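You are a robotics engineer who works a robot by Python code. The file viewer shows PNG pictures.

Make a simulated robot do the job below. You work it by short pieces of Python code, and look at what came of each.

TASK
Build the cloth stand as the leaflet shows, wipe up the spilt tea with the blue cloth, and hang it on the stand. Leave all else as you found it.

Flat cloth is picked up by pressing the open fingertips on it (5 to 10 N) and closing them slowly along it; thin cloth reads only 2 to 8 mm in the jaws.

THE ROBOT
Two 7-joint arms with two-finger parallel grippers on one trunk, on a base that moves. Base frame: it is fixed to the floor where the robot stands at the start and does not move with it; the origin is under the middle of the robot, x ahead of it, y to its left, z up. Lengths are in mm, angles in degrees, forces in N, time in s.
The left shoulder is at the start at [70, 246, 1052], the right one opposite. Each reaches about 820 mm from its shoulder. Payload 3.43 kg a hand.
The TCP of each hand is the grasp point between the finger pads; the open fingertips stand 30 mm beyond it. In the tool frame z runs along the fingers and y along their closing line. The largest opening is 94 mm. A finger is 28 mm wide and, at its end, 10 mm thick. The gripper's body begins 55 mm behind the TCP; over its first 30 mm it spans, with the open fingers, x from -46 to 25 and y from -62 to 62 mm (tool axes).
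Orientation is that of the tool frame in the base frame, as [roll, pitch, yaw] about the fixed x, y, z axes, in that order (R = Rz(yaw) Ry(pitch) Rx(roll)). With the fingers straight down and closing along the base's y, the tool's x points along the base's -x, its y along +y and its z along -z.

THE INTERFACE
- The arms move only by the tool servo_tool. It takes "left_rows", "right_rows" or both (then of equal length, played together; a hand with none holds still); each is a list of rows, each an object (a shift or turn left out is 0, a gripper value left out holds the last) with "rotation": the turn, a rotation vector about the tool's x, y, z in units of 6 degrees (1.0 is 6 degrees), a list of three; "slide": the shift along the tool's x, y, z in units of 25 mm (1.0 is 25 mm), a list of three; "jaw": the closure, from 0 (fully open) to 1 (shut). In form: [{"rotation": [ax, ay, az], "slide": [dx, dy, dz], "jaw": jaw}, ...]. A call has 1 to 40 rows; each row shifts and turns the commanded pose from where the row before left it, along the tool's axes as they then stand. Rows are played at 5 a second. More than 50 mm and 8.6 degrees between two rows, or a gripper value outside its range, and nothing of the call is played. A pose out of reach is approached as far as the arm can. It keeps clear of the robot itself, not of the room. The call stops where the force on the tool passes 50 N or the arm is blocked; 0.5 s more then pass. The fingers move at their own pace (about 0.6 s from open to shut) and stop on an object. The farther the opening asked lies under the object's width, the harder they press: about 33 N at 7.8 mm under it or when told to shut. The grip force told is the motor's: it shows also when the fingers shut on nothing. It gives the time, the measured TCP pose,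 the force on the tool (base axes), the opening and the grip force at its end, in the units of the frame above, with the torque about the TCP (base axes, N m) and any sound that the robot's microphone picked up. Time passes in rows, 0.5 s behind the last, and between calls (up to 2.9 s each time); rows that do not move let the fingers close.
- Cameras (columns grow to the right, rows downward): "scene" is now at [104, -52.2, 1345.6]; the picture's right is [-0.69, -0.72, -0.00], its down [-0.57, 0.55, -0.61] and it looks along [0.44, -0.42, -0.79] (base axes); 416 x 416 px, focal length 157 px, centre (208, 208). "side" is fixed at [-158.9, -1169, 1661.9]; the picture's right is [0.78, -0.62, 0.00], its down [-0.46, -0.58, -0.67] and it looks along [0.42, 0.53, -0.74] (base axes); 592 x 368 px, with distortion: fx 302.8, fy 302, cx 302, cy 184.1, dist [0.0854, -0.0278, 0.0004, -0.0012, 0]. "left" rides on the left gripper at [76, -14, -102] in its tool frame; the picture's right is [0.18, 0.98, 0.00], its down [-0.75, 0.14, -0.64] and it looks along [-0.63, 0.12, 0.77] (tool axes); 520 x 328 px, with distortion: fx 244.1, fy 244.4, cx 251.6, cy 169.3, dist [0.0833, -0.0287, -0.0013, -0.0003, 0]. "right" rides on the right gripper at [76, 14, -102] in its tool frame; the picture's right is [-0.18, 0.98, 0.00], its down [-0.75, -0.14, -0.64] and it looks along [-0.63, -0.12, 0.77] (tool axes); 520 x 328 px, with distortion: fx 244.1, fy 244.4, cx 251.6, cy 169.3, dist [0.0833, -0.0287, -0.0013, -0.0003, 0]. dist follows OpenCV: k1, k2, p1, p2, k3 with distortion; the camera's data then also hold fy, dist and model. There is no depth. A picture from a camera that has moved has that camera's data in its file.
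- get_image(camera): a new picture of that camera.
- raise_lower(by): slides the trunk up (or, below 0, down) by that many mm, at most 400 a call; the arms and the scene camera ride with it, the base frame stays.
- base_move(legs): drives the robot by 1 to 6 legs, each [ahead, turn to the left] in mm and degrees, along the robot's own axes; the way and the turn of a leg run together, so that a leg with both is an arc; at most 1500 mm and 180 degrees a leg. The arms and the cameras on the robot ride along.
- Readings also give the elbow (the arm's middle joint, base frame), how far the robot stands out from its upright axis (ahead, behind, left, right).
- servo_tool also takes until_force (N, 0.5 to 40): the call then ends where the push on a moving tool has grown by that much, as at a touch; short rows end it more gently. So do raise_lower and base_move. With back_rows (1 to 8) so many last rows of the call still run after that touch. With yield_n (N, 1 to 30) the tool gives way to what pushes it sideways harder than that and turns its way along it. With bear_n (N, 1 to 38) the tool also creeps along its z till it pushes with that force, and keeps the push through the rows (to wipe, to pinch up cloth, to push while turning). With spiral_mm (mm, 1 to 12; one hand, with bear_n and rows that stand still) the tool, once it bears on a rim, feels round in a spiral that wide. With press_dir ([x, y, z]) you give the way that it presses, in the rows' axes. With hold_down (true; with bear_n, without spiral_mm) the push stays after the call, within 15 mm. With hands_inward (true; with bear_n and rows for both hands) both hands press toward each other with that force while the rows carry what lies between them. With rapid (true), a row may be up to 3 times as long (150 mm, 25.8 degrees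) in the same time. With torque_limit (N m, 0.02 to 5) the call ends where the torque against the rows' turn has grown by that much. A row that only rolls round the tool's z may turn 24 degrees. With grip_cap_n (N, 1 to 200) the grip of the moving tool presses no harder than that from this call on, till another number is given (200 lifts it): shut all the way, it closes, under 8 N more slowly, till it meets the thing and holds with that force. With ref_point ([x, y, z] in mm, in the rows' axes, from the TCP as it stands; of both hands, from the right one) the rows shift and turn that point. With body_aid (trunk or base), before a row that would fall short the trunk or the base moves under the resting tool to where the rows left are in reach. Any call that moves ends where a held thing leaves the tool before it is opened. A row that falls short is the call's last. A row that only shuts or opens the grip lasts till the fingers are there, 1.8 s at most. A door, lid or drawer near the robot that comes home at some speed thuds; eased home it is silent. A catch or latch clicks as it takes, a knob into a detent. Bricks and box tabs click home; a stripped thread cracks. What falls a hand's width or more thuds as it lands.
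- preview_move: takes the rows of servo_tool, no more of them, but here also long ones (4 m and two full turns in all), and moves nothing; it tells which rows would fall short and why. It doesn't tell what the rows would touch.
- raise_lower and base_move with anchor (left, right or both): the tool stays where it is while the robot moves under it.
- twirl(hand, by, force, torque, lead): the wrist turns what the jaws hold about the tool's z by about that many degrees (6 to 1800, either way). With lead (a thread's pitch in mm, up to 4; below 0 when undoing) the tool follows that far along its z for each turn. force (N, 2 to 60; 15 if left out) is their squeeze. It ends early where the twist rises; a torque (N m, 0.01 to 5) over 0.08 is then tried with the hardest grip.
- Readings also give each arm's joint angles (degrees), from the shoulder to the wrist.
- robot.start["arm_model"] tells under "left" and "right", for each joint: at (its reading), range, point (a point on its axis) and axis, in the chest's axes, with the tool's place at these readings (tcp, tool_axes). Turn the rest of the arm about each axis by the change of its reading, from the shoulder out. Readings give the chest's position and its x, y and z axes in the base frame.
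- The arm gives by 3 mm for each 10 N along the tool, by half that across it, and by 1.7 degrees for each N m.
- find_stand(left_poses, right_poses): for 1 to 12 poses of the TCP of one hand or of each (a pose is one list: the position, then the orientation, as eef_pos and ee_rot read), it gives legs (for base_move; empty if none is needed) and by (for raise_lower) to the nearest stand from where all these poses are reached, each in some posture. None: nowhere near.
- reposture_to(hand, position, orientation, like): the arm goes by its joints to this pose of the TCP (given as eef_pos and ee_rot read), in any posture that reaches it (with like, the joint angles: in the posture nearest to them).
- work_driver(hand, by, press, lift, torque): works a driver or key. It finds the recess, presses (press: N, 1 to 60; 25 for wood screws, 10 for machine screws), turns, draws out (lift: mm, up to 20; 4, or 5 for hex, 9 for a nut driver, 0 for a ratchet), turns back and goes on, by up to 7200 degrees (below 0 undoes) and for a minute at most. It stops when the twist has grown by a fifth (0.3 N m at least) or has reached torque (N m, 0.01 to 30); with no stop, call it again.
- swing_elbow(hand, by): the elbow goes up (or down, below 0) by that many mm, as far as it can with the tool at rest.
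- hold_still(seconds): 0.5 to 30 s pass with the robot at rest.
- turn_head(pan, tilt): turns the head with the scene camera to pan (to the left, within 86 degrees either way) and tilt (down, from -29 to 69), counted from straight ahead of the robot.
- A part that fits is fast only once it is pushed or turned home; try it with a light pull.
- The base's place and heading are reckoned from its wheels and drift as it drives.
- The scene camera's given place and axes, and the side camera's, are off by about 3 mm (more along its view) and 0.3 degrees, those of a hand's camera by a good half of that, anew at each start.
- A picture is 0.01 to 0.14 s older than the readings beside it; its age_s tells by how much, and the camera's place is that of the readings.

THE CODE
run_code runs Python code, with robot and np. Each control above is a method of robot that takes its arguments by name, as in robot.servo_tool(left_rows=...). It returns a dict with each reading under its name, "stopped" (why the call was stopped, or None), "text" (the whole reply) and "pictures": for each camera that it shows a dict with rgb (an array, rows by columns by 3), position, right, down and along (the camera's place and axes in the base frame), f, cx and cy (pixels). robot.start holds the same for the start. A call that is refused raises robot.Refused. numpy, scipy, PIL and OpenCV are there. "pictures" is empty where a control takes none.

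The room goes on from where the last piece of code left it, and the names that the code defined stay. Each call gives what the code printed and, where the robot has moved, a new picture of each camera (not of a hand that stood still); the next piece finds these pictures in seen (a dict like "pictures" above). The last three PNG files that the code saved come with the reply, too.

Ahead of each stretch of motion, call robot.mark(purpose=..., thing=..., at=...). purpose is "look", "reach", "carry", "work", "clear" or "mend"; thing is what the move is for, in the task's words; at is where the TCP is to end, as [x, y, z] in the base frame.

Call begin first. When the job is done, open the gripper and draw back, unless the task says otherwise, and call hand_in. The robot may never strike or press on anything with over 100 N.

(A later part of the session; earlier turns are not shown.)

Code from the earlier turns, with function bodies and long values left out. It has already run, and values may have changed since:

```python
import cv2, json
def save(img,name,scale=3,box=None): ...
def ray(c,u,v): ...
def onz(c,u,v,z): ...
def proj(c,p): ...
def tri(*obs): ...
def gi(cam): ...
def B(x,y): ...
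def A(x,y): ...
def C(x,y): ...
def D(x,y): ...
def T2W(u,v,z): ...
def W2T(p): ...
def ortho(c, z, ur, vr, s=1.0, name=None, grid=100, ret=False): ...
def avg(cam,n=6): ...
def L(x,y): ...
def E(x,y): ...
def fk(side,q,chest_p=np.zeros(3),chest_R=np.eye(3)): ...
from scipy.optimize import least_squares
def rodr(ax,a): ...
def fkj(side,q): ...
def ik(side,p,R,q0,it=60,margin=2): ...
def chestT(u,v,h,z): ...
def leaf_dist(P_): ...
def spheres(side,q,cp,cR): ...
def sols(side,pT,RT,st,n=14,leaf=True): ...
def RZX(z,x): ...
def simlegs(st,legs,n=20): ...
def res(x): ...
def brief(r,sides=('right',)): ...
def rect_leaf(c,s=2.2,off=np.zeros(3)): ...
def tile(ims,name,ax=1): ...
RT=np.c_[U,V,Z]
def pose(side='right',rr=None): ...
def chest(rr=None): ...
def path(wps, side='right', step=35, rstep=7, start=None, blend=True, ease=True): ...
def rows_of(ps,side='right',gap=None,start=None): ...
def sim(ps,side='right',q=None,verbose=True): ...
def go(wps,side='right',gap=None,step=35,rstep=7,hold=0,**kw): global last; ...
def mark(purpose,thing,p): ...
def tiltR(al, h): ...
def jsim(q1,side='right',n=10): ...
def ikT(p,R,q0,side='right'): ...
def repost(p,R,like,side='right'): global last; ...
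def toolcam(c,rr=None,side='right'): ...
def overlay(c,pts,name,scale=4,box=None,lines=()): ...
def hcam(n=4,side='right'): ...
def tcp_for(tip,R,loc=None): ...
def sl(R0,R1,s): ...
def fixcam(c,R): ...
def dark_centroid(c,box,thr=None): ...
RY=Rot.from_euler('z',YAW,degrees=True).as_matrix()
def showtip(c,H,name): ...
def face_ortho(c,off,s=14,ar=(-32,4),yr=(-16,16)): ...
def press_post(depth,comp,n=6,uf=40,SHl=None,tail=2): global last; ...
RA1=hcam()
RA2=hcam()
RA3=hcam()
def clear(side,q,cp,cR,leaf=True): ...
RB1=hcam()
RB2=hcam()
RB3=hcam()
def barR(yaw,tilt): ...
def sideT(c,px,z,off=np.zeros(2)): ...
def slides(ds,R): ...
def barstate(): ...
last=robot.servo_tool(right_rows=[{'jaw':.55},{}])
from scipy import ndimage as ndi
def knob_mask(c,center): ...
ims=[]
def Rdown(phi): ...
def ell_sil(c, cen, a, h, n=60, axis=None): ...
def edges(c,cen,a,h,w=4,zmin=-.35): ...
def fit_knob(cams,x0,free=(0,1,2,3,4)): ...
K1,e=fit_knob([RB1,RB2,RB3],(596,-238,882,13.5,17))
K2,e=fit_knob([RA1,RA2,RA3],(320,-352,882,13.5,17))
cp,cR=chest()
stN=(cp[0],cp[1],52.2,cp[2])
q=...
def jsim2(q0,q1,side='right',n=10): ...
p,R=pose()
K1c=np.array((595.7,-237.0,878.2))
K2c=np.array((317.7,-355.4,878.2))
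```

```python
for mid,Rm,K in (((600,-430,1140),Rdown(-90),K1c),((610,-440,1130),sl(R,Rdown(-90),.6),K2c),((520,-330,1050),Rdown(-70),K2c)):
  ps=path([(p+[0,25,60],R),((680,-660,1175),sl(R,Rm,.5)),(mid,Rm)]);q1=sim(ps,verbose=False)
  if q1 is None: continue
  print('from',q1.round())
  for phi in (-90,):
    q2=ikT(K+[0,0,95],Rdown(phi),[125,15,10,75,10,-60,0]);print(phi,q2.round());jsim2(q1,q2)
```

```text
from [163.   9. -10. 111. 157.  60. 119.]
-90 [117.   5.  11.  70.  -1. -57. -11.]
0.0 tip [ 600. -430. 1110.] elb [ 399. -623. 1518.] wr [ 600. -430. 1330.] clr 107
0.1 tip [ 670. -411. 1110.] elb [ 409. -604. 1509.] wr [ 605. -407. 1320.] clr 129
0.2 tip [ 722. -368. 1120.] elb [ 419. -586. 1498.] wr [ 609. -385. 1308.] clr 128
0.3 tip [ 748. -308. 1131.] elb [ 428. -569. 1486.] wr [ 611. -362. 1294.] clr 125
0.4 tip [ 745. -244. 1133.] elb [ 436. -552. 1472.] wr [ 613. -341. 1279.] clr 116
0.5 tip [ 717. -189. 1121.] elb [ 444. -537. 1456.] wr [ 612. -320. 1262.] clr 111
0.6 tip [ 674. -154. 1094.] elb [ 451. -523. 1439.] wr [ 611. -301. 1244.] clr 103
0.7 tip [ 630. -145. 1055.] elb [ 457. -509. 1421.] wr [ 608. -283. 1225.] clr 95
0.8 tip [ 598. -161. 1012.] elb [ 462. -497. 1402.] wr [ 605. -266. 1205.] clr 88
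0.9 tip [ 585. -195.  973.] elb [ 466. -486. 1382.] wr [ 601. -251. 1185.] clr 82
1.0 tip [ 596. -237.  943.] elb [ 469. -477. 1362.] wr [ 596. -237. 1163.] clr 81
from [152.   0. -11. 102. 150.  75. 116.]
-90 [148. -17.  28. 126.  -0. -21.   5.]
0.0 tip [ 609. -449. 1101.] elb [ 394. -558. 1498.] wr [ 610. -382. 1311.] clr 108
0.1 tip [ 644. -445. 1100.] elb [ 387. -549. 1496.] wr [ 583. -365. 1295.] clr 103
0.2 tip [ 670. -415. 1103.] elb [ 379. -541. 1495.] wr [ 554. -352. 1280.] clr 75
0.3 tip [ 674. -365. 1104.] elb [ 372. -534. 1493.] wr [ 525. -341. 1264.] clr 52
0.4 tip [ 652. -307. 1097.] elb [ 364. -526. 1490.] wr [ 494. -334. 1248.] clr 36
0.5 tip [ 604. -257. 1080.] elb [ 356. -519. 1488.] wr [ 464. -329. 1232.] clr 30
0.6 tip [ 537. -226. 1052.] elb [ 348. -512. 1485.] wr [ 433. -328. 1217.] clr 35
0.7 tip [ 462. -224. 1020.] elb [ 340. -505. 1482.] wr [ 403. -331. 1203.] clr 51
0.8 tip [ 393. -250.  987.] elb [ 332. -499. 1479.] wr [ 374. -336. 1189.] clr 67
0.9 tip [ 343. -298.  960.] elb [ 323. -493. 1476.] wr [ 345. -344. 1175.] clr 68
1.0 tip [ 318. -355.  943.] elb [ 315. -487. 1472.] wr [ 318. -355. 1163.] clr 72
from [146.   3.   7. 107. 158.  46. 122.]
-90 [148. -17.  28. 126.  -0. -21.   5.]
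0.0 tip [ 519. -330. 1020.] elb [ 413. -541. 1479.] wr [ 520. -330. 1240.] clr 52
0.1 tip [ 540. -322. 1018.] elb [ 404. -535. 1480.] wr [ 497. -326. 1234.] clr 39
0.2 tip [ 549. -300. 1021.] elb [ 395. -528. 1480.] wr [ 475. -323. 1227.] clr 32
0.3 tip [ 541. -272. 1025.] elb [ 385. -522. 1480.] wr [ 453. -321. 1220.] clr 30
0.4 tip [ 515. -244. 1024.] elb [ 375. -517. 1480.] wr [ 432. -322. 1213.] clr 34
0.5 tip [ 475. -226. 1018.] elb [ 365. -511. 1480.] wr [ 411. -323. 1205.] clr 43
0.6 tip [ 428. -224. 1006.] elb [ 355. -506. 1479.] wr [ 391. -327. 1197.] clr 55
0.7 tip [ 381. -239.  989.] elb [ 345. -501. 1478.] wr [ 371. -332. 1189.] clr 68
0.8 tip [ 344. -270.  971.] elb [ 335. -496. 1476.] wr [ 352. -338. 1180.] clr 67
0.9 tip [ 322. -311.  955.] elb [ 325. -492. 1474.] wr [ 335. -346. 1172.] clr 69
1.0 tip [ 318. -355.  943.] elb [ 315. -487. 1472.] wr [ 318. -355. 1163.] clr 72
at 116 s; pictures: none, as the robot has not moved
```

```python
p,R=pose()
mark("reach","first knob",K1c+[0,0,13])
wps=[(p+[0,25,60],R),((670,-660,1170),sl(R,Rdown(-90),.3)),((605,-440,1130),sl(R,Rdown(-90),.6))]
pv=robot.preview_move(right_rows=rows_of(path(wps,step=45)))['text'];print(pv)
go(wps,gap=48,step=45)
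RK0=hcam(2)
RD=RY@Rdown(-90)
q2=ikT(K1c+[0,0,80],RD,[120,12,16,70,-10,-58,0]);print(q2);jsim(q2)
```

```text
every row is in reach
t 118.7 stopped None
right T [ 604.01 -443.36 1129.5 ] rot [179.9, -18.1, -123.1] F(T) [ 0.22 -0.34 -0.4 ] tq(T) [-0.   -0.01 -0.02] gap 48.2 gf 0.0
  q [154.2, 5.2, -7.2, 103.6, 142.7, 75.4, 121.4] elbow [ 408.67 -578.8  1501.2 ]
   right joints allow a turn about the tool's z of: [60.0, -310.0] | chest position: [-274.0, -517.3, 1254.8] | stops so far: 1
   clearance 101
[113.88   9.39  17.99  69.01 -11.57 -57.78  -4.14]
0.0 tip [ 602. -453. 1101.] elb [ 406. -578. 1501.] wr [ 603. -385. 1310.] clr 101 tipleaf 134.0
0.1 tip [ 677. -425. 1098.] elb [ 417. -565. 1490.] wr [ 604. -364. 1296.] clr 120 tipleaf 212.0
0.2 tip [ 731. -369. 1104.] elb [ 428. -553. 1477.] wr [ 604. -345. 1282.] clr 111 tipleaf 278.0
0.3 tip [ 755. -297. 1110.] elb [ 437. -541. 1464.] wr [ 604. -326. 1266.] clr 104 tipleaf 330.0
0.4 tip [ 747. -224. 1108.] elb [ 447. -530. 1449.] wr [ 603. -309. 1250.] clr 101 tipleaf 365.0
0.5 tip [ 713. -166. 1094.] elb [ 455. -521. 1434.] wr [ 601. -293. 1234.] clr 96 tipleaf 383.0
0.6 tip [ 665. -132. 1067.] elb [ 463. -512. 1417.] wr [ 600. -279. 1218.] clr 92 tipleaf 385.0
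0.7 tip [ 619. -127. 1031.] elb [ 471. -504. 1400.] wr [ 599. -266. 1201.] clr 91 tipleaf 375.0
0.8 tip [ 587. -149.  991.] elb [ 477. -497. 1382.] wr [ 597. -255. 1183.] clr 90 tipleaf 352.0
0.9 tip [ 578. -189.  954.] elb [ 483. -491. 1364.] wr [ 596. -245. 1166.] clr 91 tipleaf 323.0
1.0 tip [ 596. -237.  928.] elb [ 488. -486. 1345.] wr [ 596. -237. 1148.] clr 96 tipleaf 302.0
at 119 s; pictures: scene, right, side
```

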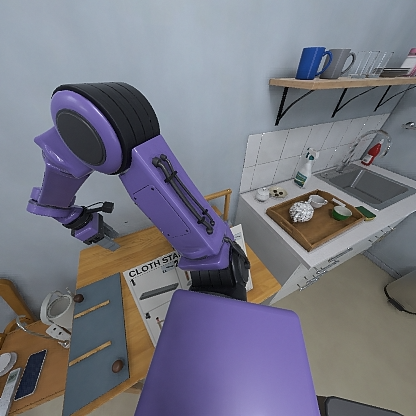

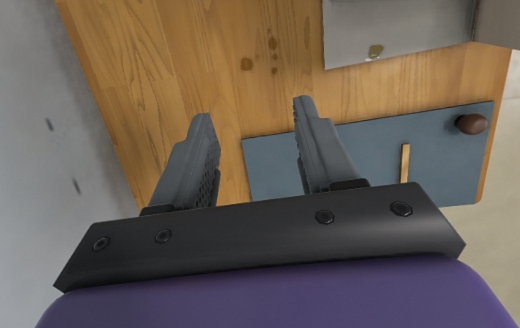

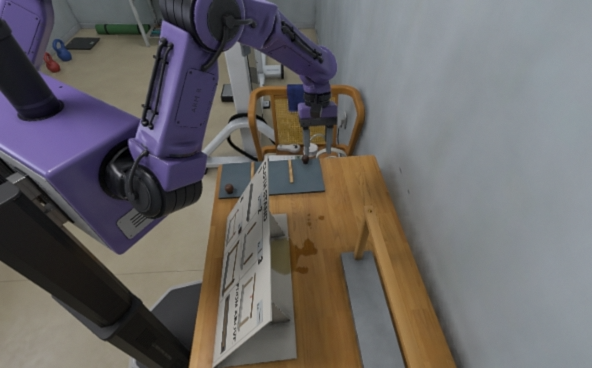

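```python
repost(K1c+[0,0,80],RD,q2)
RK1=hcam();k,e=fit_knob([RK1],(*K1c,14.5,15.9),free=(0,1));print(k,e,RK1['tcp'])
k3,e=fit_knob([RK1,RB2,RB1],(*K1c,14.5,15.9));print(k3,e)
P_,px=ell_sil(RK1,k[:3],k[3],k[4],30);overlay(RK1,P_@RT.T,'a.png',5,(160,0,340,180))
```

```text
t 122.2 stopped None
right T [ 596.05 -236.65  956.5 ] rot [-179.8, 0.0, -124.0] F(T) [ 0.71 -0.73  0.6 ] tq(T) [ 0.02 -0.02 -0.01] gap 48.2 gf 0.0
  q [114.6, 8.5, 16.9, 69.5, -10.2, -57.3, -4.9] elbow [ 485.24 -487.22 1344.8 ]
   chest position: [-272.7, -519.1, 1252.6] | stops so far: 1
   clearance 95
[ 596.33 -236.23  878.2    14.5    15.9 ] 0.8410510967727662 [ 595.25 -236.7   957.37]
[ 596.29 -236.28  877.71   14.42   16.36] 0.4941295412006918
at 122 s; pictures: scene, right, side, a.png
```

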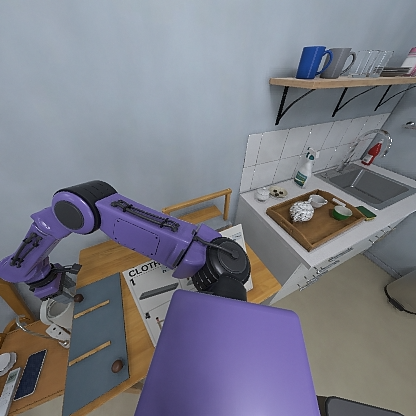

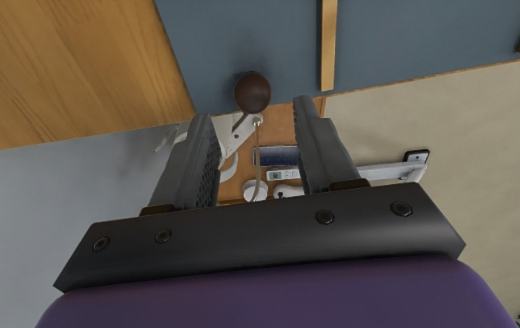

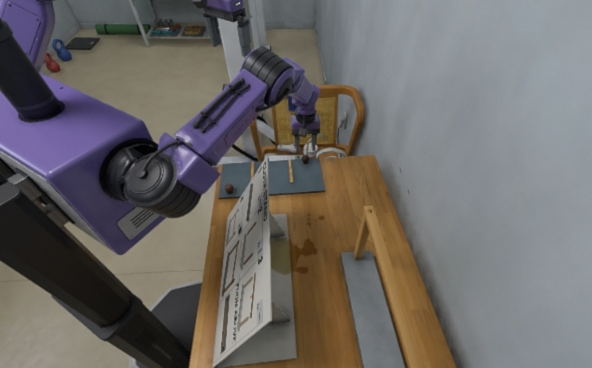

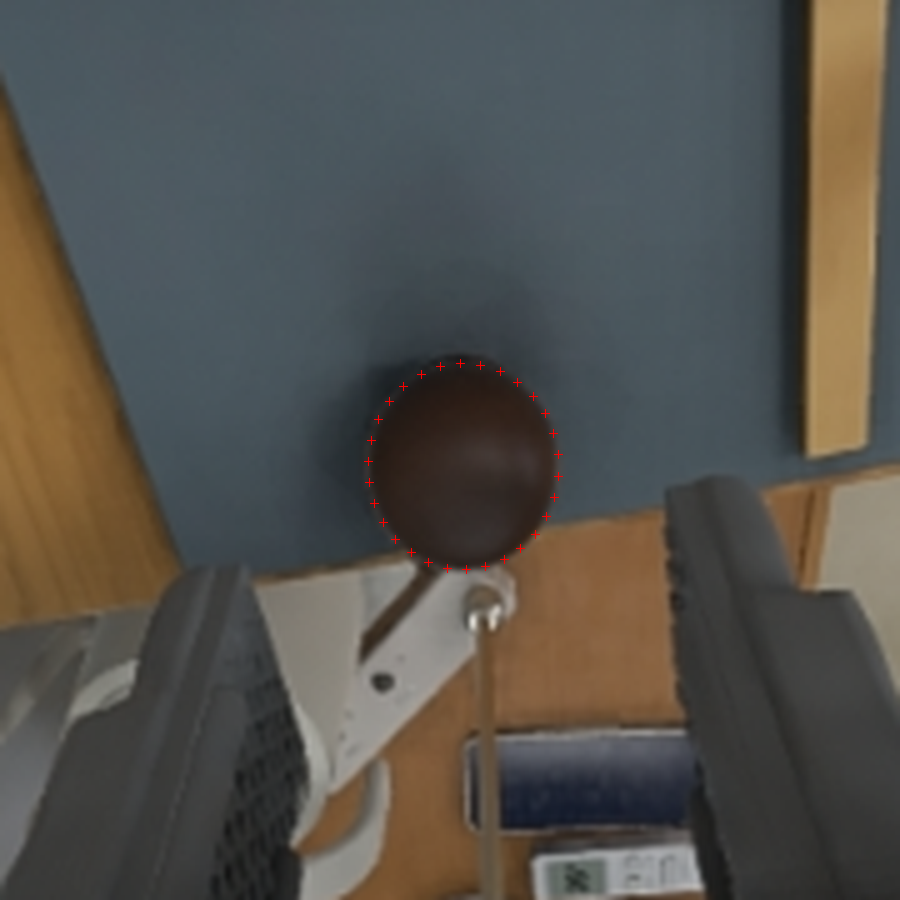

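```python
K1c=np.array((596.2,-236.7,878.0))
p,R=pose()
go([(p+(K1c+[0,0,16]-RK1['tcp']),RD)],gap=42,step=22,hold=1)
RK2=hcam();k,e=fit_knob([RK2],(*K1c,14.45,16.1),free=(0,1));print(k,e,RK2['tcp'],RK2['R'].T@(k[:3]-RK2['tcp']))
k3,e=fit_knob([RK1,RK2,RB2,RB1],(*K1c,14.5,15.9));print(k3,e)
P_,px=ell_sil(RK2,k[:3],k[3],k[4],30);overlay(RK2,P_@RT.T,'a.png',6,(180,60,340,220))
```

```text
t 123.6 stopped None
right T [ 597.4  -237.08  894.9 ] rot [179.5, 0.1, -123.9] F(T) [-0.38  0.59  0.1 ] tq(T) [0.   0.04 0.02] gap 42.3 gf 0.0
  q [105.1, 7.5, 16.7, 63.1, -11.1, -53.3, -7.5] elbow [ 484.86 -473.4  1297.6 ]
   right joints allow a turn about the tool's z of: [210.0, -190.0] | chest position: [-272.8, -519.2, 1252.7] | stops so far: 1
   clearance 82
[ 597.39 -235.75  878.     14.45   16.1 ] 0.37319110447475806 [ 596.8  -237.28  895.31] [-1.51 -0.72 17.3 ]
[ 596.89 -235.58  876.51   14.57   16.68] 0.6623401252654904
at 124 s; pictures: scene, right, side, a.png
```

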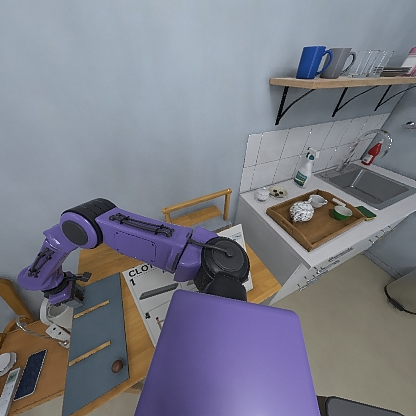

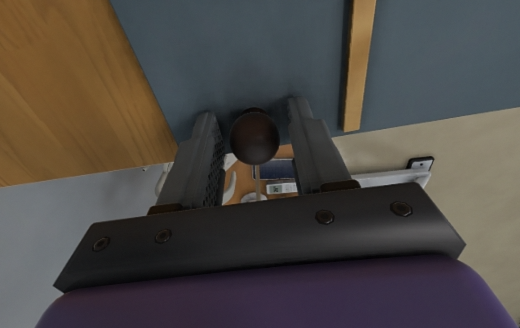

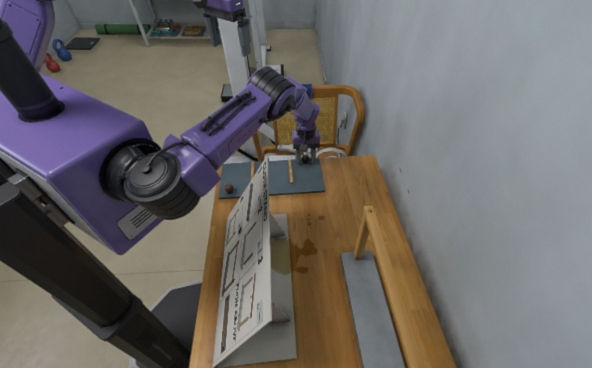

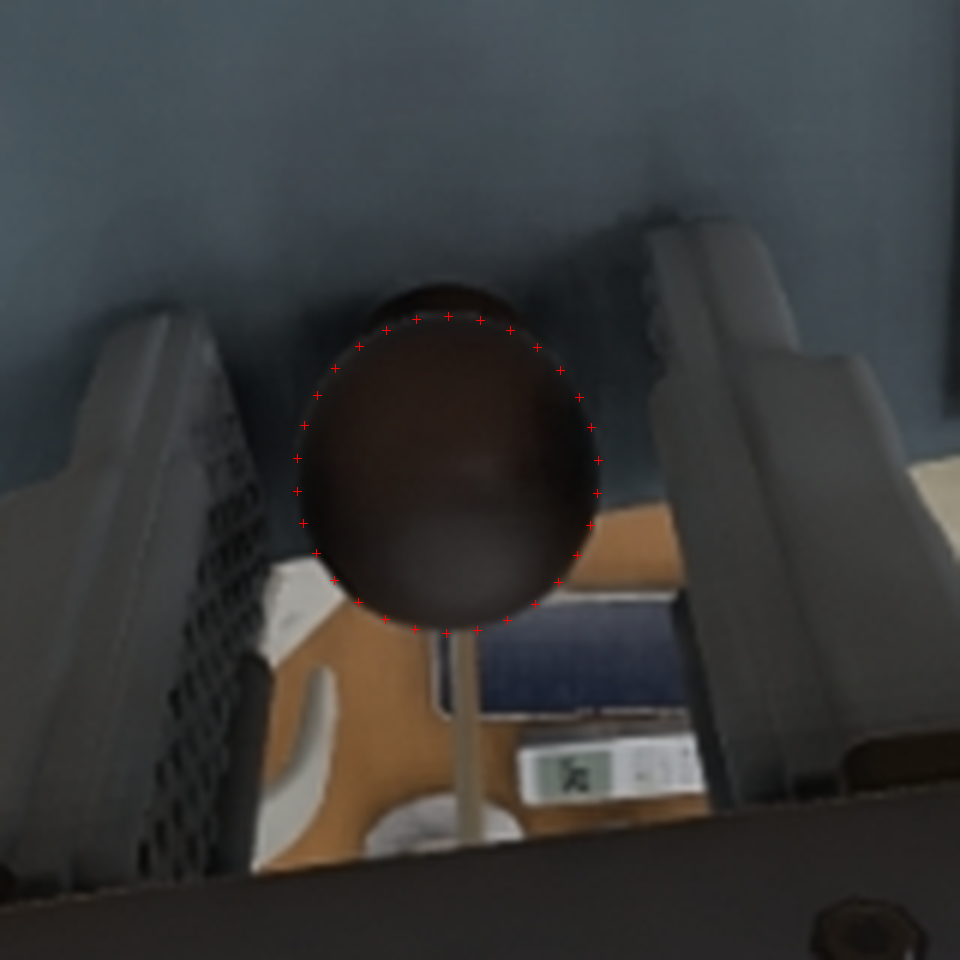

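```python
last=robot.servo_tool(right_rows=[{'slide':[-1.2/25,-.6/25,.5/25],'jaw':.62},{},{'jaw':1.0},{}]);brief(last)
RK3=hcam();k,e=fit_knob([RK3],(*K1c,14.45,16.1),free=(0,1));KL=RK3['R'].T@(k[:3]-RK3['tcp']);print(k,e,RK3['tcp'],KL)
P_,px=ell_sil(RK3,k[:3],k[3],k[4],30);overlay(RK3,P_@RT.T,'a.png',6,(180,60,340,220))
p,R=pose()
SF=np.array((691.2,-982.6,1097.3));SN=np.array((698.0,-659.0,1097.3))
KB=KL+[0,0,20.5]
tF=SF+[0,0,22]-RD@KB;print(tF)
wps=[(p+[0,0,60],RD),((650,-520,1150),RD),((670,-700,1178),RD),(tF+[0,25,15],RD),(tF,RD)]
ps=path(wps,step=42);print(len(ps));sim(ps);print(robot.preview_move(right_rows=rows_of(ps))['text'])
```

```text
t 124.9 stopped None
right T [ 597.95 -237.56  894.3 ] rot [179.5, 0.1, -123.9] F(T) [-0.13  0.39  0.1 ] tq(T) [-0.   -0.01 -0.02] gap 27.2 gf 32.9
  q [104.8, 7.5, 16.8, 62.5, -10.9, -53.6, -7.6] elbow [ 490.51 -474.03 1300.6 ]
   right joints allow a turn about the tool's z of: [210.0, -190.0] | chest position: [-272.9, -519.1, 1252.7] | stops so far: 1
[ 598.22 -236.65  878.     14.45   16.1 ] 0.6957979036555664 [ 597.61 -236.7   895.21] [-0.02 -0.76 17.2 ]
[ 690.44 -982.61 1157.  ]
23
0 [ 598. -238.  913.] [108.   8.  17.  65. -11. -54.  -7.] elb [ 489. -476. 1314.] clr 99 dq 3
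3 [ 610. -301.  998.] [127.  16.  12.  85. -13. -54.  -8.] elb [ 495. -535. 1400.] clr 121 dq 8
6 [ 628. -399. 1066.] [148.  26.   3. 102. -17. -57. -12.] elb [ 490. -628. 1459.] clr 109 dq 7
9 [ 646. -497. 1133.] [168.  24. -15. 111.  -8. -62. -26.] elb [ 440. -692. 1502.] clr 133 dq 11
12 [ 660. -610. 1164.] [168.   4. -43. 115.  24. -63. -67.] elb [ 375. -640. 1529.] clr 133 dq 9
15 [ 672. -728. 1177.] [168.   7. -61. 112.  27. -66. -85.] elb [ 385. -660. 1528.] clr 142 dq 6
18 [ 682. -847. 1175.] [ 168.   17.  -77.  102.   28.  -69. -100.] elb [ 419. -701. 1513.] clr 132 dq 5
21 [ 690. -965. 1166.] [ 168.   32.  -90.   85.   35.  -75. -112.] elb [ 461. -752. 1478.] clr 124 dq 6
22 [ 690. -983. 1157.] [ 168.   35.  -92.   82.   36.  -75. -114.] elb [ 469. -762. 1468.] clr 123 dq 3
every row is in reach
at 125 s; pictures: scene, right, side, a.png
```

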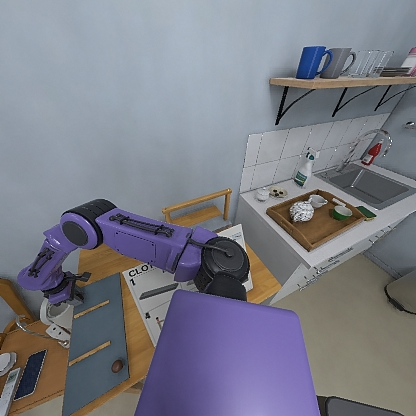

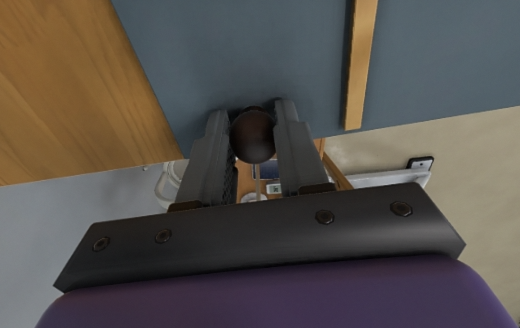

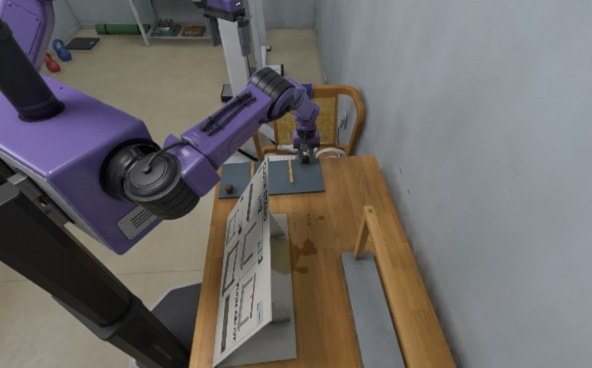

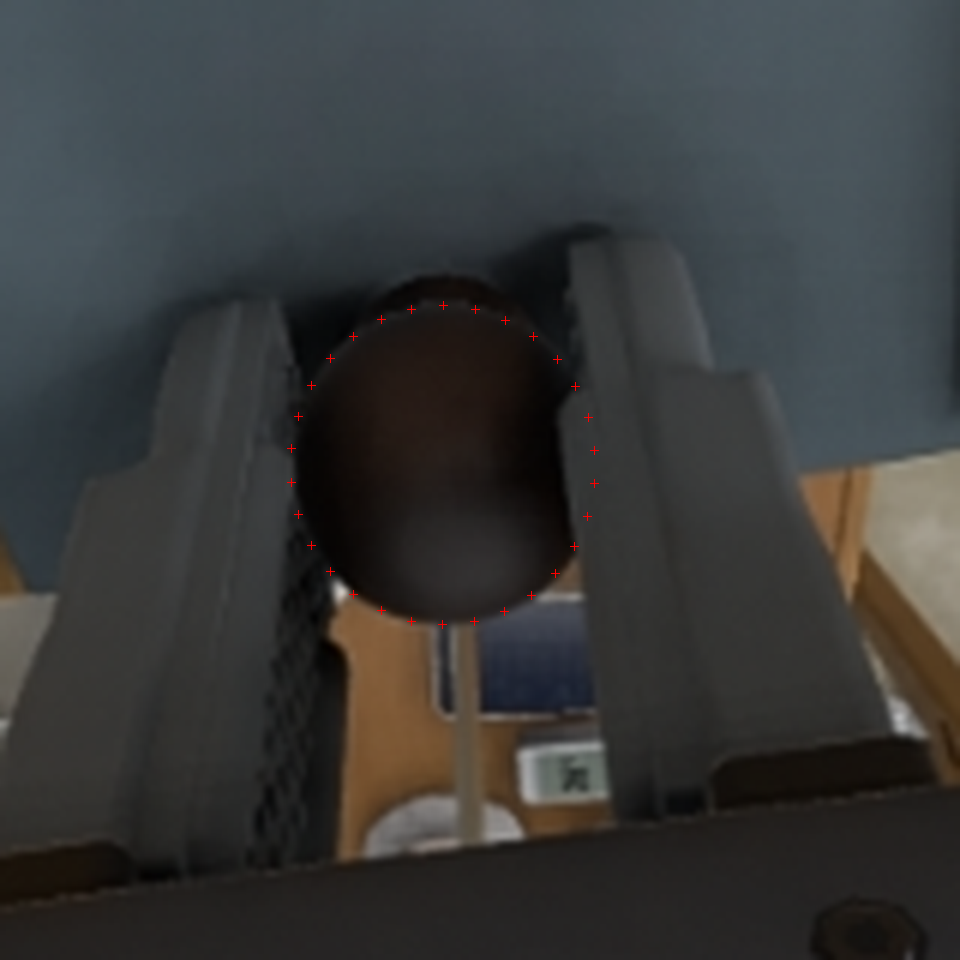

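```python
mark("carry","first knob",SF-[0,0,8]-RD@KB)
go(wps,step=42,hold=1)
RK4=hcam(6);print(RK4['tcp'],RK4['tcp']+RK4['R']@KB)
tile([overlay(c,[],None,7,(205,60,305,180)) for c in (RK3,RK4)],'a.png')
tile([ortho(RK4,z,(670,715),(-1010,-960),10,grid=5) for z in (1089.7,1097.3)],'b.png')
```

```text
t 130.2 stopped None
right T [ 687.33 -982.57 1160.9 ] rot [-179.8, -0.1, -124.2] F(T) [0.39 0.49 0.1 ] tq(T) [-0.02  0.03 -0.01] gap 27.2 gf 33.4
  q [154.1, 35.2, -96.4, 83.0, 55.1, -80.3, -123.0] elbow [ 498.09 -723.67 1452.1 ]
   right joints allow a turn about the tool's z of: [300.0, -50.0] | chest position: [-272.0, -518.6, 1252.1] | stops so far: 1
   clearance 127
[ 686.7  -982.24 1161.61] [ 687.58 -982.3  1123.91]
at 130 s; pictures: scene, right, side, a.png, b.png
```

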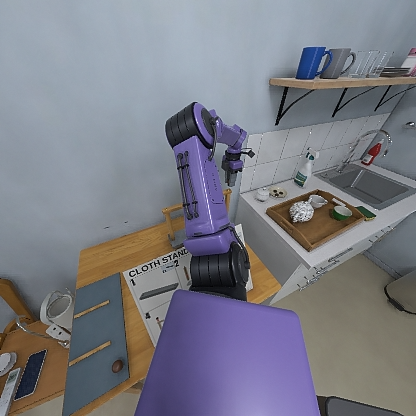

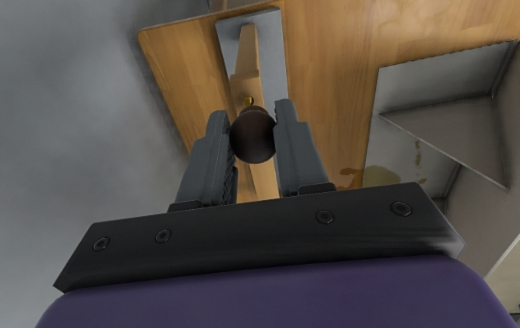

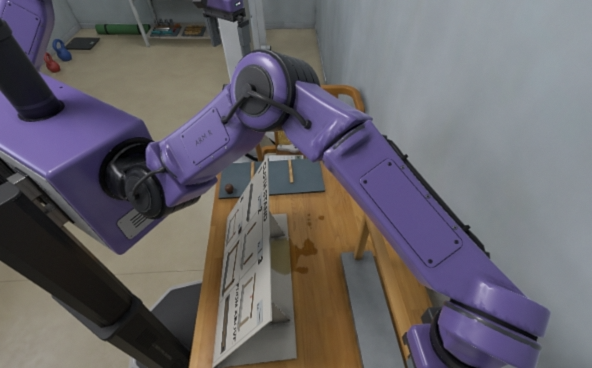

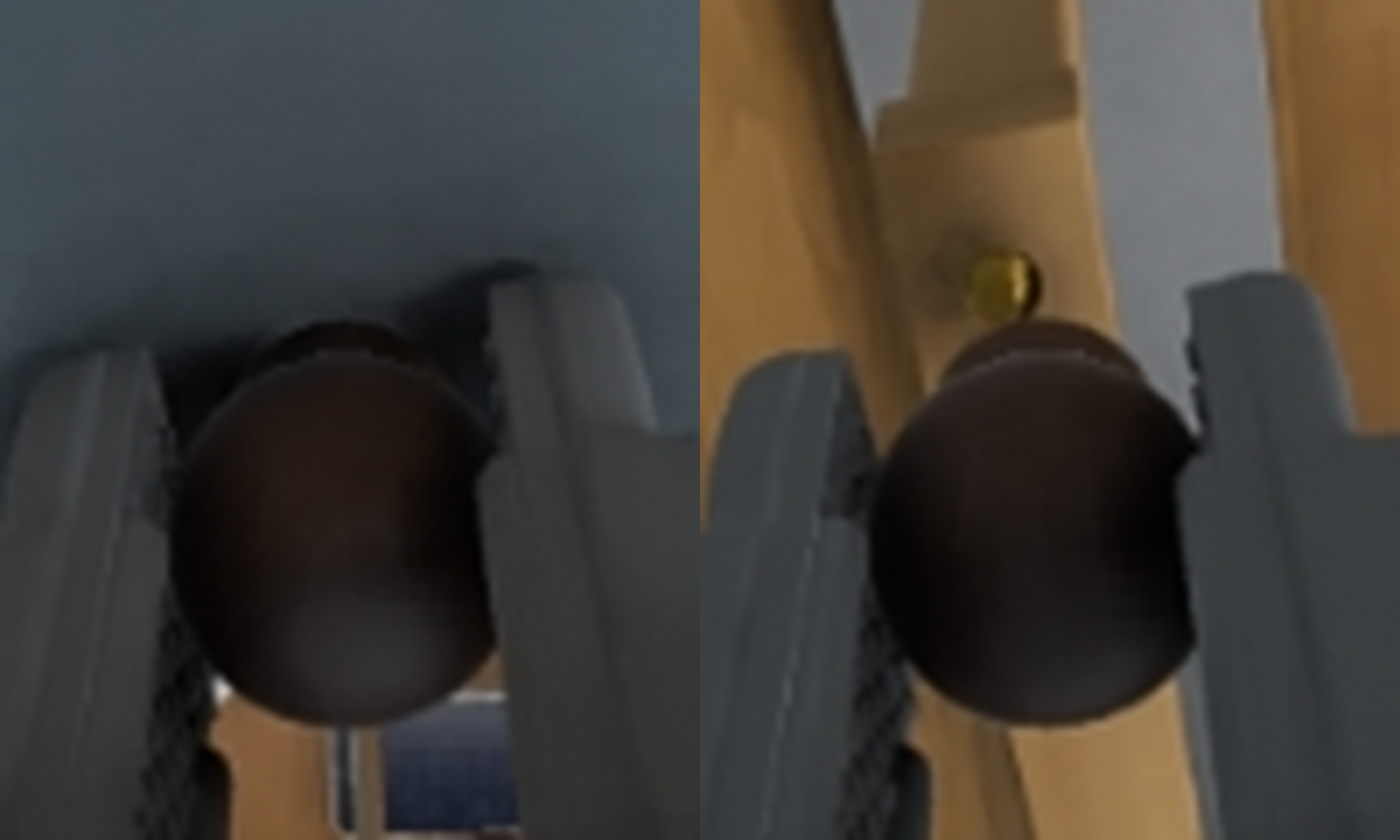

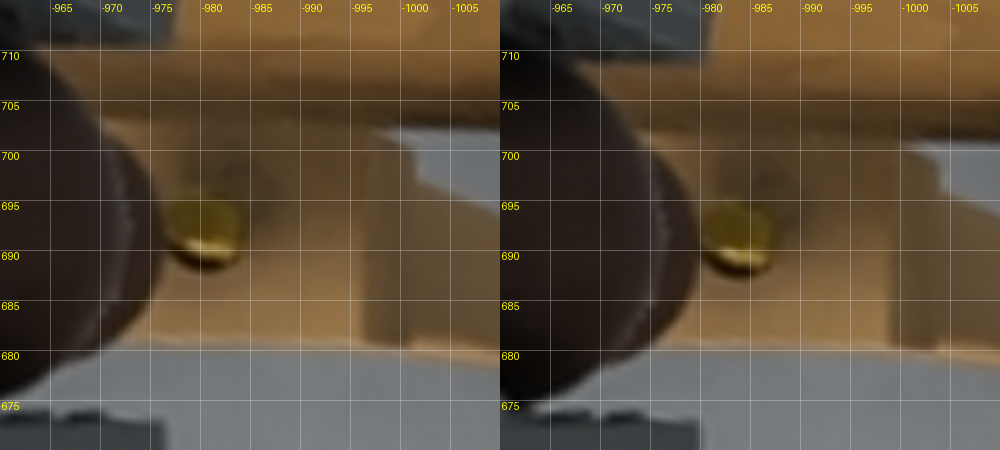

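```python
SF=np.array((692.0,-981.7,1095.6))
p,R=pose()
last=robot.servo_tool(right_rows=slides([(2.5,.35,-10),(1.5,.25,-9),(.4,0,-4)],R)+[{}]);brief(last)
RK5=hcam(6);print(RK5['tcp'],RK5['tcp']+RK5['R']@KB)
tile([ortho(c,1089.7,(670,715),(-1010,-960),10,grid=5) for c in (RK4,RK5)],'b.png')
```

```text
t 131.3 stopped None
right T [ 692.07 -980.32 1135.8 ] rot [-179.8, 0.0, -124.3] F(T) [ 0.28 -0.06 -0.1 ] tq(T) [-0.04 -0.03 -0.03] gap 27.2 gf 32.8
  q [153.1, 37.2, -94.1, 83.5, 54.4, -76.6, -124.0] elbow [ 503.16 -729.44 1442.7 ]
   right joints allow a turn about the tool's z of: [300.0, -50.0] | chest position: [-272.1, -519.0, 1252.1] | stops so far: 1
[ 691.19 -980.07 1135.82] [ 692.08 -980.07 1098.13]
at 131 s; pictures: scene, right, side, b.png
```

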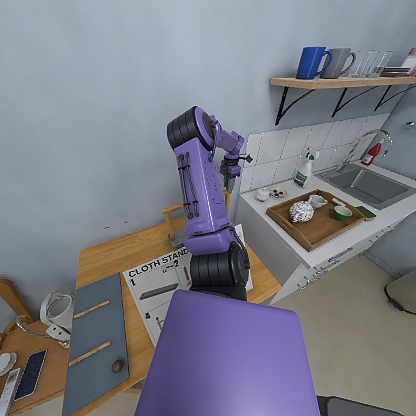

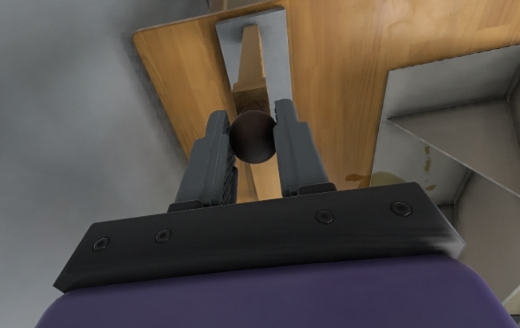

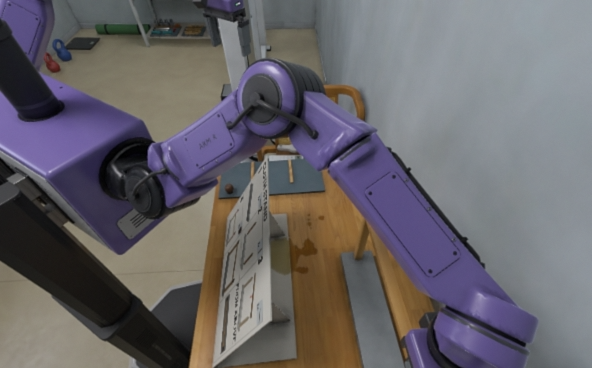

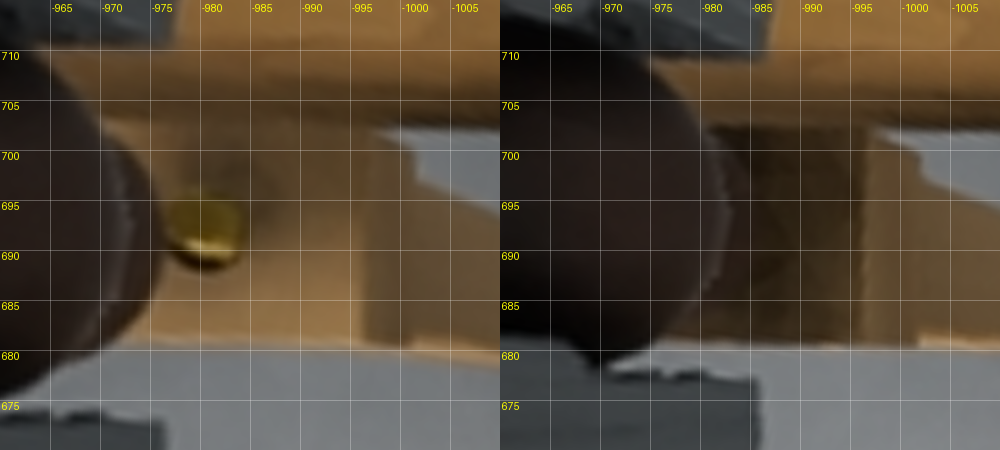

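```python
p,R=pose()
mark("work","first knob",SF-[0,0,6]-RD@KB)
last=robot.servo_tool(right_rows=slides([(-.1,-1.6,0),(0,0,0)]+[(0,0,-1.2)]*9,R),until_force=3);brief(last)
RK6=hcam(6);print(RK6['tcp'],RK6['tcp']+RK6['R']@KB)
tile([ortho(c,1089.7,(670,715),(-1010,-960),10,grid=5) for c in (RK5,RK6)],'b.png')
tile([overlay(c,[],None,7,(205,60,305,180)) for c in (RK5,RK6)],'a.png')
```

```text
t 133.0 stopped stopped in row 6 (right hand): the force on the tool changed by as much as was asked; the commanded pose now lies on the row's line, as far along as the tool got
right T [ 689.72 -982.57 1135.6 ] rot [-179.8, 0.0, -124.3] F(T) [0.78 0.27 0.3 ] tq(T) [-0.02  0.02 -0.01] gap 27.2 gf 33.3
  q [153.3, 37.2, -94.3, 83.8, 54.3, -76.4, -124.3] elbow [ 505.43 -729.64 1445.3 ]
   right joints allow a turn about the tool's z of: [300.0, -50.0] | chest position: [-272.0, -519.0, 1252.0] | stops so far: 1 | stopped in row 6 (right hand): the force on the tool changed by as much as was asked; the commanded pose now lies on the row's line, as far along as the tool got
[ 689.64 -981.55 1135.92] [ 690.53 -981.55 1098.23]
at 133 s; pictures: scene, side, b.png, a.png
```

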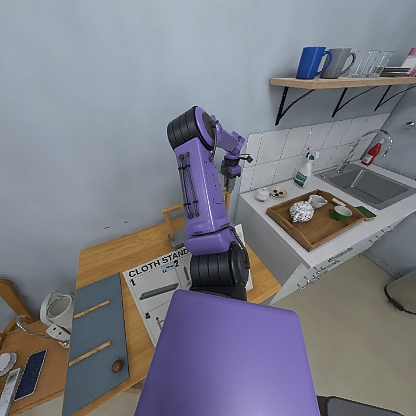

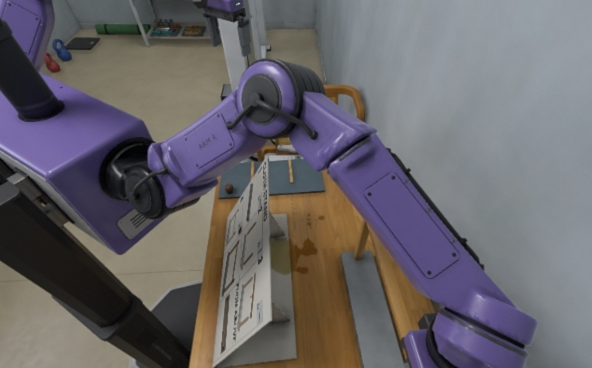

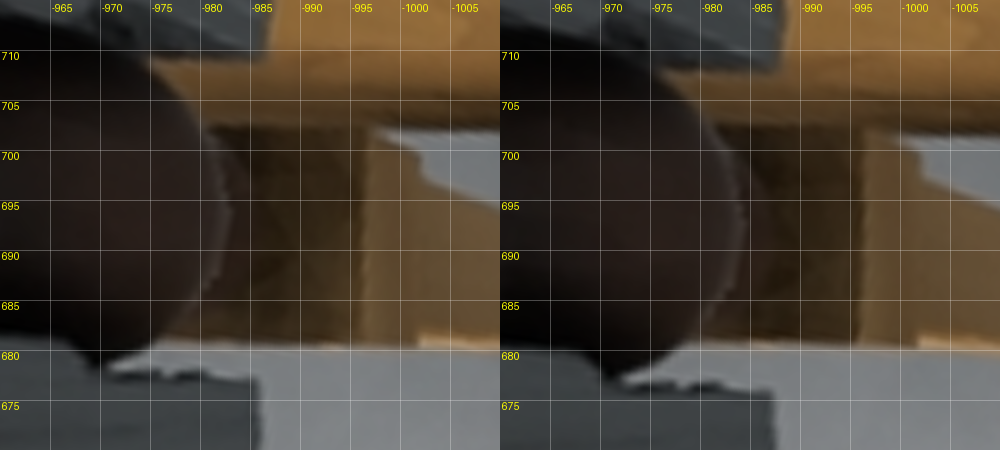

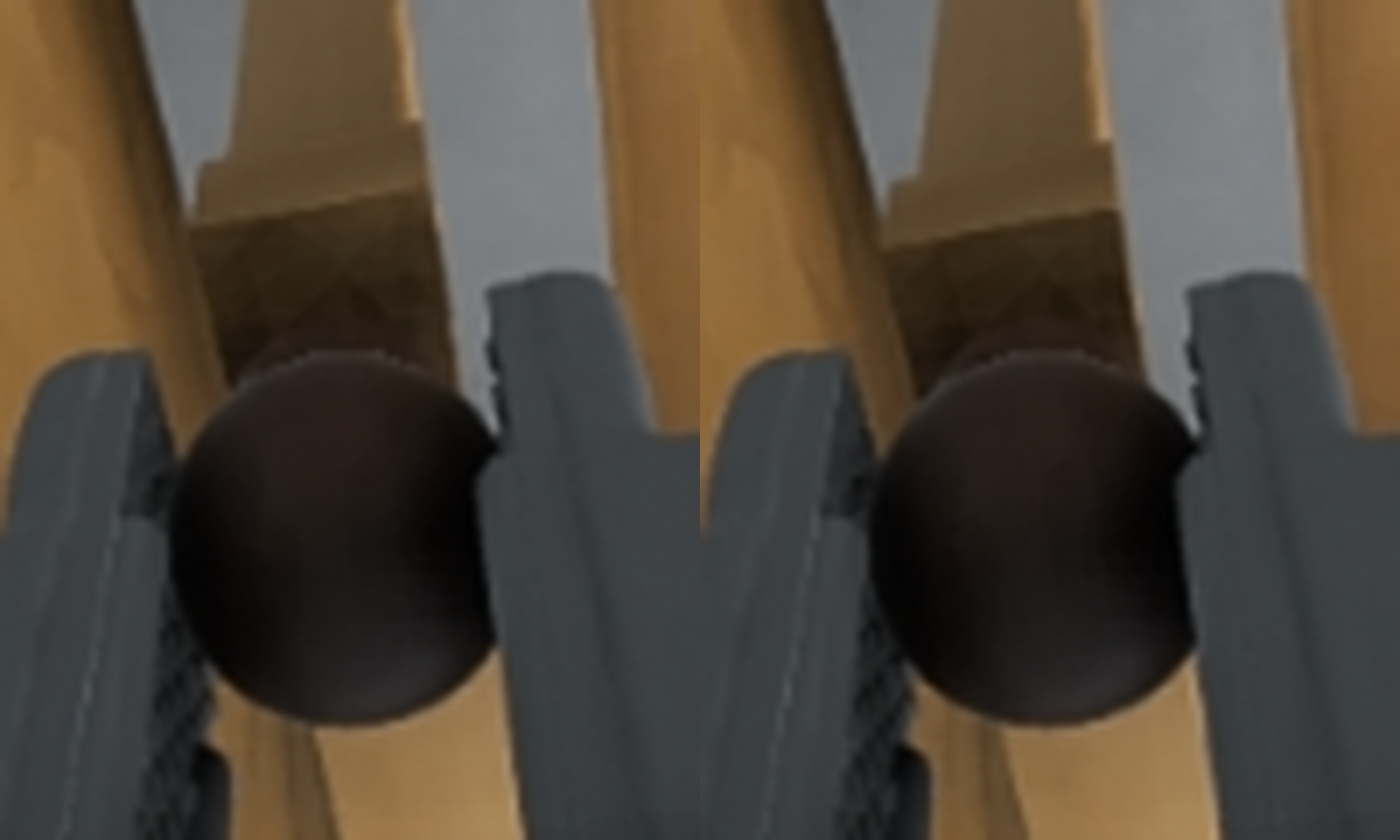

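```python
p,R=pose()
last=robot.servo_tool(right_rows=slides([(1.2,-.1,.3)],R));brief(last)
z0=hcam(2)['tcp'];print(z0)
last=robot.servo_tool(right_rows=[{},{},{},{}]+[{'rotation':[0,0,2.5]}]*18,bear_n=5,torque_limit=.15);brief(last)
RK7=hcam(6);print(RK7['tcp'],RK7['tcp']+RK7['R']@KB)
overlay(RK7,[],'a.png',7,(185,40,325,200))
```

```text
t 133.5 stopped None
right T [ 691.33 -982.12 1134.6 ] rot [-179.8, -0.1, -124.3] F(T) [0.17 0.47 1.2 ] tq(T) [-0.01 -0.02 -0.01] gap 27.2 gf 32.3
  q [153.2, 37.3, -94.1, 83.4, 54.2, -76.5, -124.0] elbow [ 504.55 -726.99 1447.8 ]
   right joints allow a turn about the tool's z of: [300.0, -50.0] | chest position: [-272.0, -518.9, 1252.1] | stops so far: 1
[ 691.3  -981.34 1135.06]
t 138.6 stopped None
right T [ 691.63 -982.4  1132.  ] rot [179.5, -0.4, -34.4] F(T) [-0.8  -2.07  3.7 ] tq(T) [-0.28 -0.05  0.03] gap 27.2 gf 33.0
  q [136.5, 38.6, -96.5, 83.7, 75.3, -84.8, 139.9] elbow [ 537.05 -692.41 1407.7 ]
   right joints allow a turn about the tool's z of: [30.0, -320.0] | chest position: [-272.4, -518.6, 1252.1] | stops so far: 1
[ 691.59 -981.98 1132.03] [ 691.84 -981.56 1094.32]
at 139 s; pictures: scene, right, side, a.png
```

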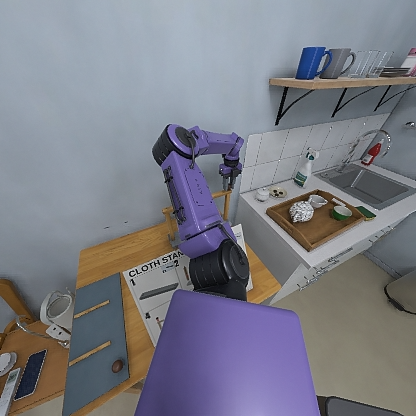

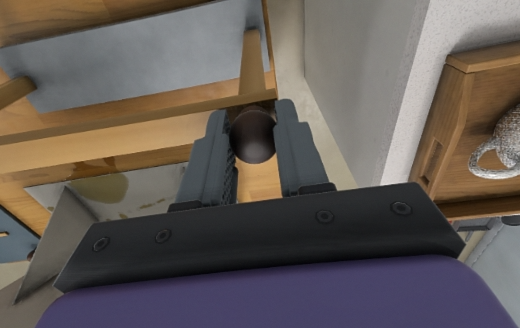

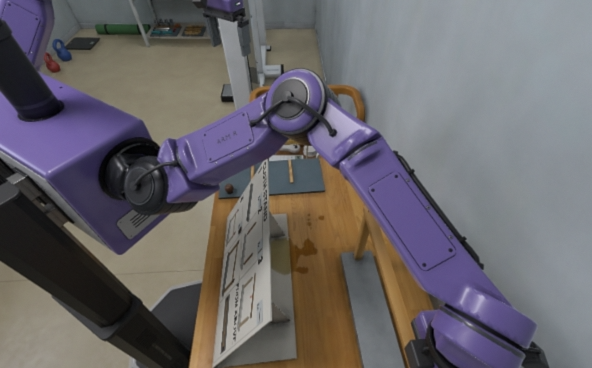

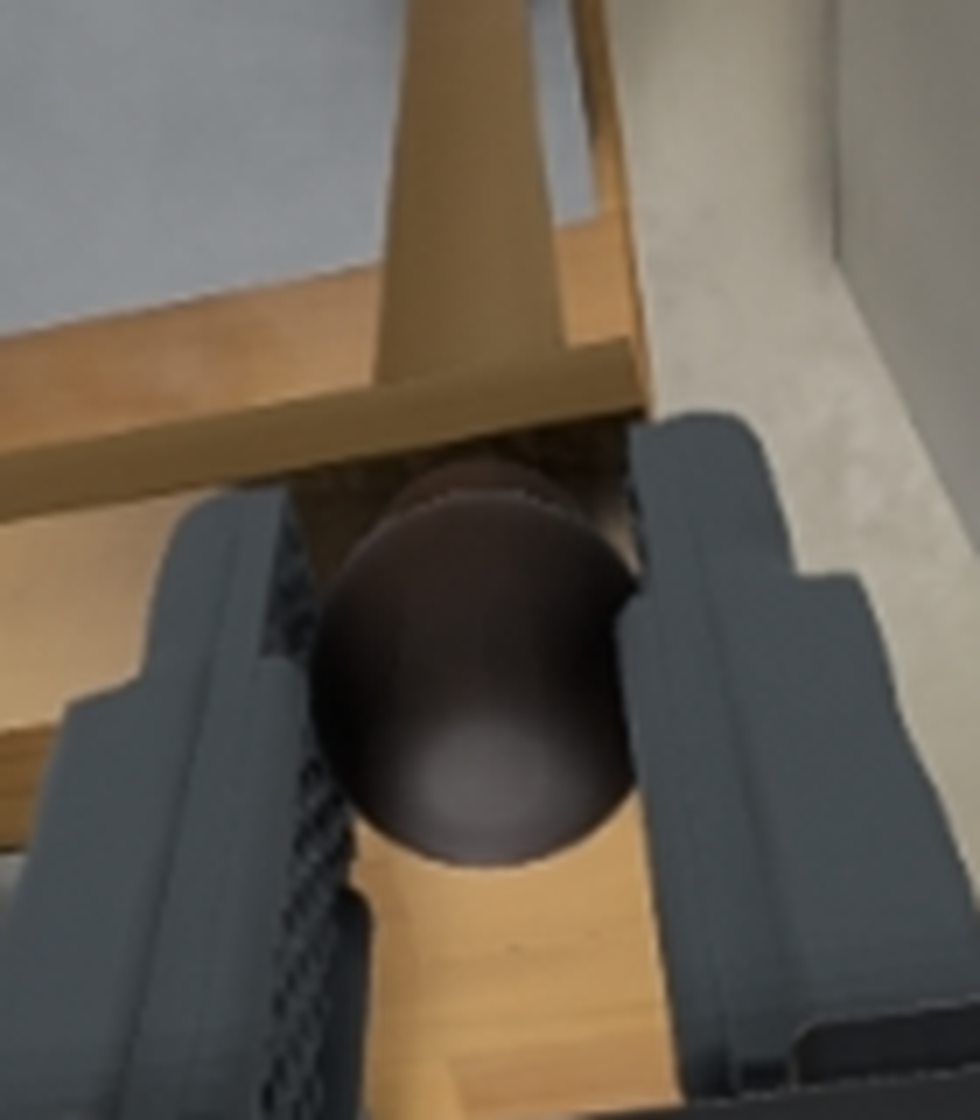

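```python
last=robot.twirl(hand='right',by=720,force=15,torque=0.25,lead=1.25);brief(last)
RK8=hcam(6);print(RK8['tcp'])
overlay(RK8,[],'a.png',7,(185,40,325,200))
```

```text
t 184.2 stopped None
right T [ 690.57 -981.3  1129.5 ] rot [179.0, -0.5, -34.5] F(T) [0.45 0.77 0.3 ] tq(T) [-0.03 -0.01  0.  ] gap 42.7 gf 0.1
  q [147.9, 37.2, -94.5, 84.6, 60.0, -76.7, 143.1] elbow [ 516.84 -717.1  1435.2 ]
   chest position: [-273.4, -518.6, 1252.1] | stops so far: 1 | fingers rolled: 720.0 | strokes: 5
[ 690.16 -981.03 1129.66]
at 184 s; pictures: scene, right, side, a.png
```

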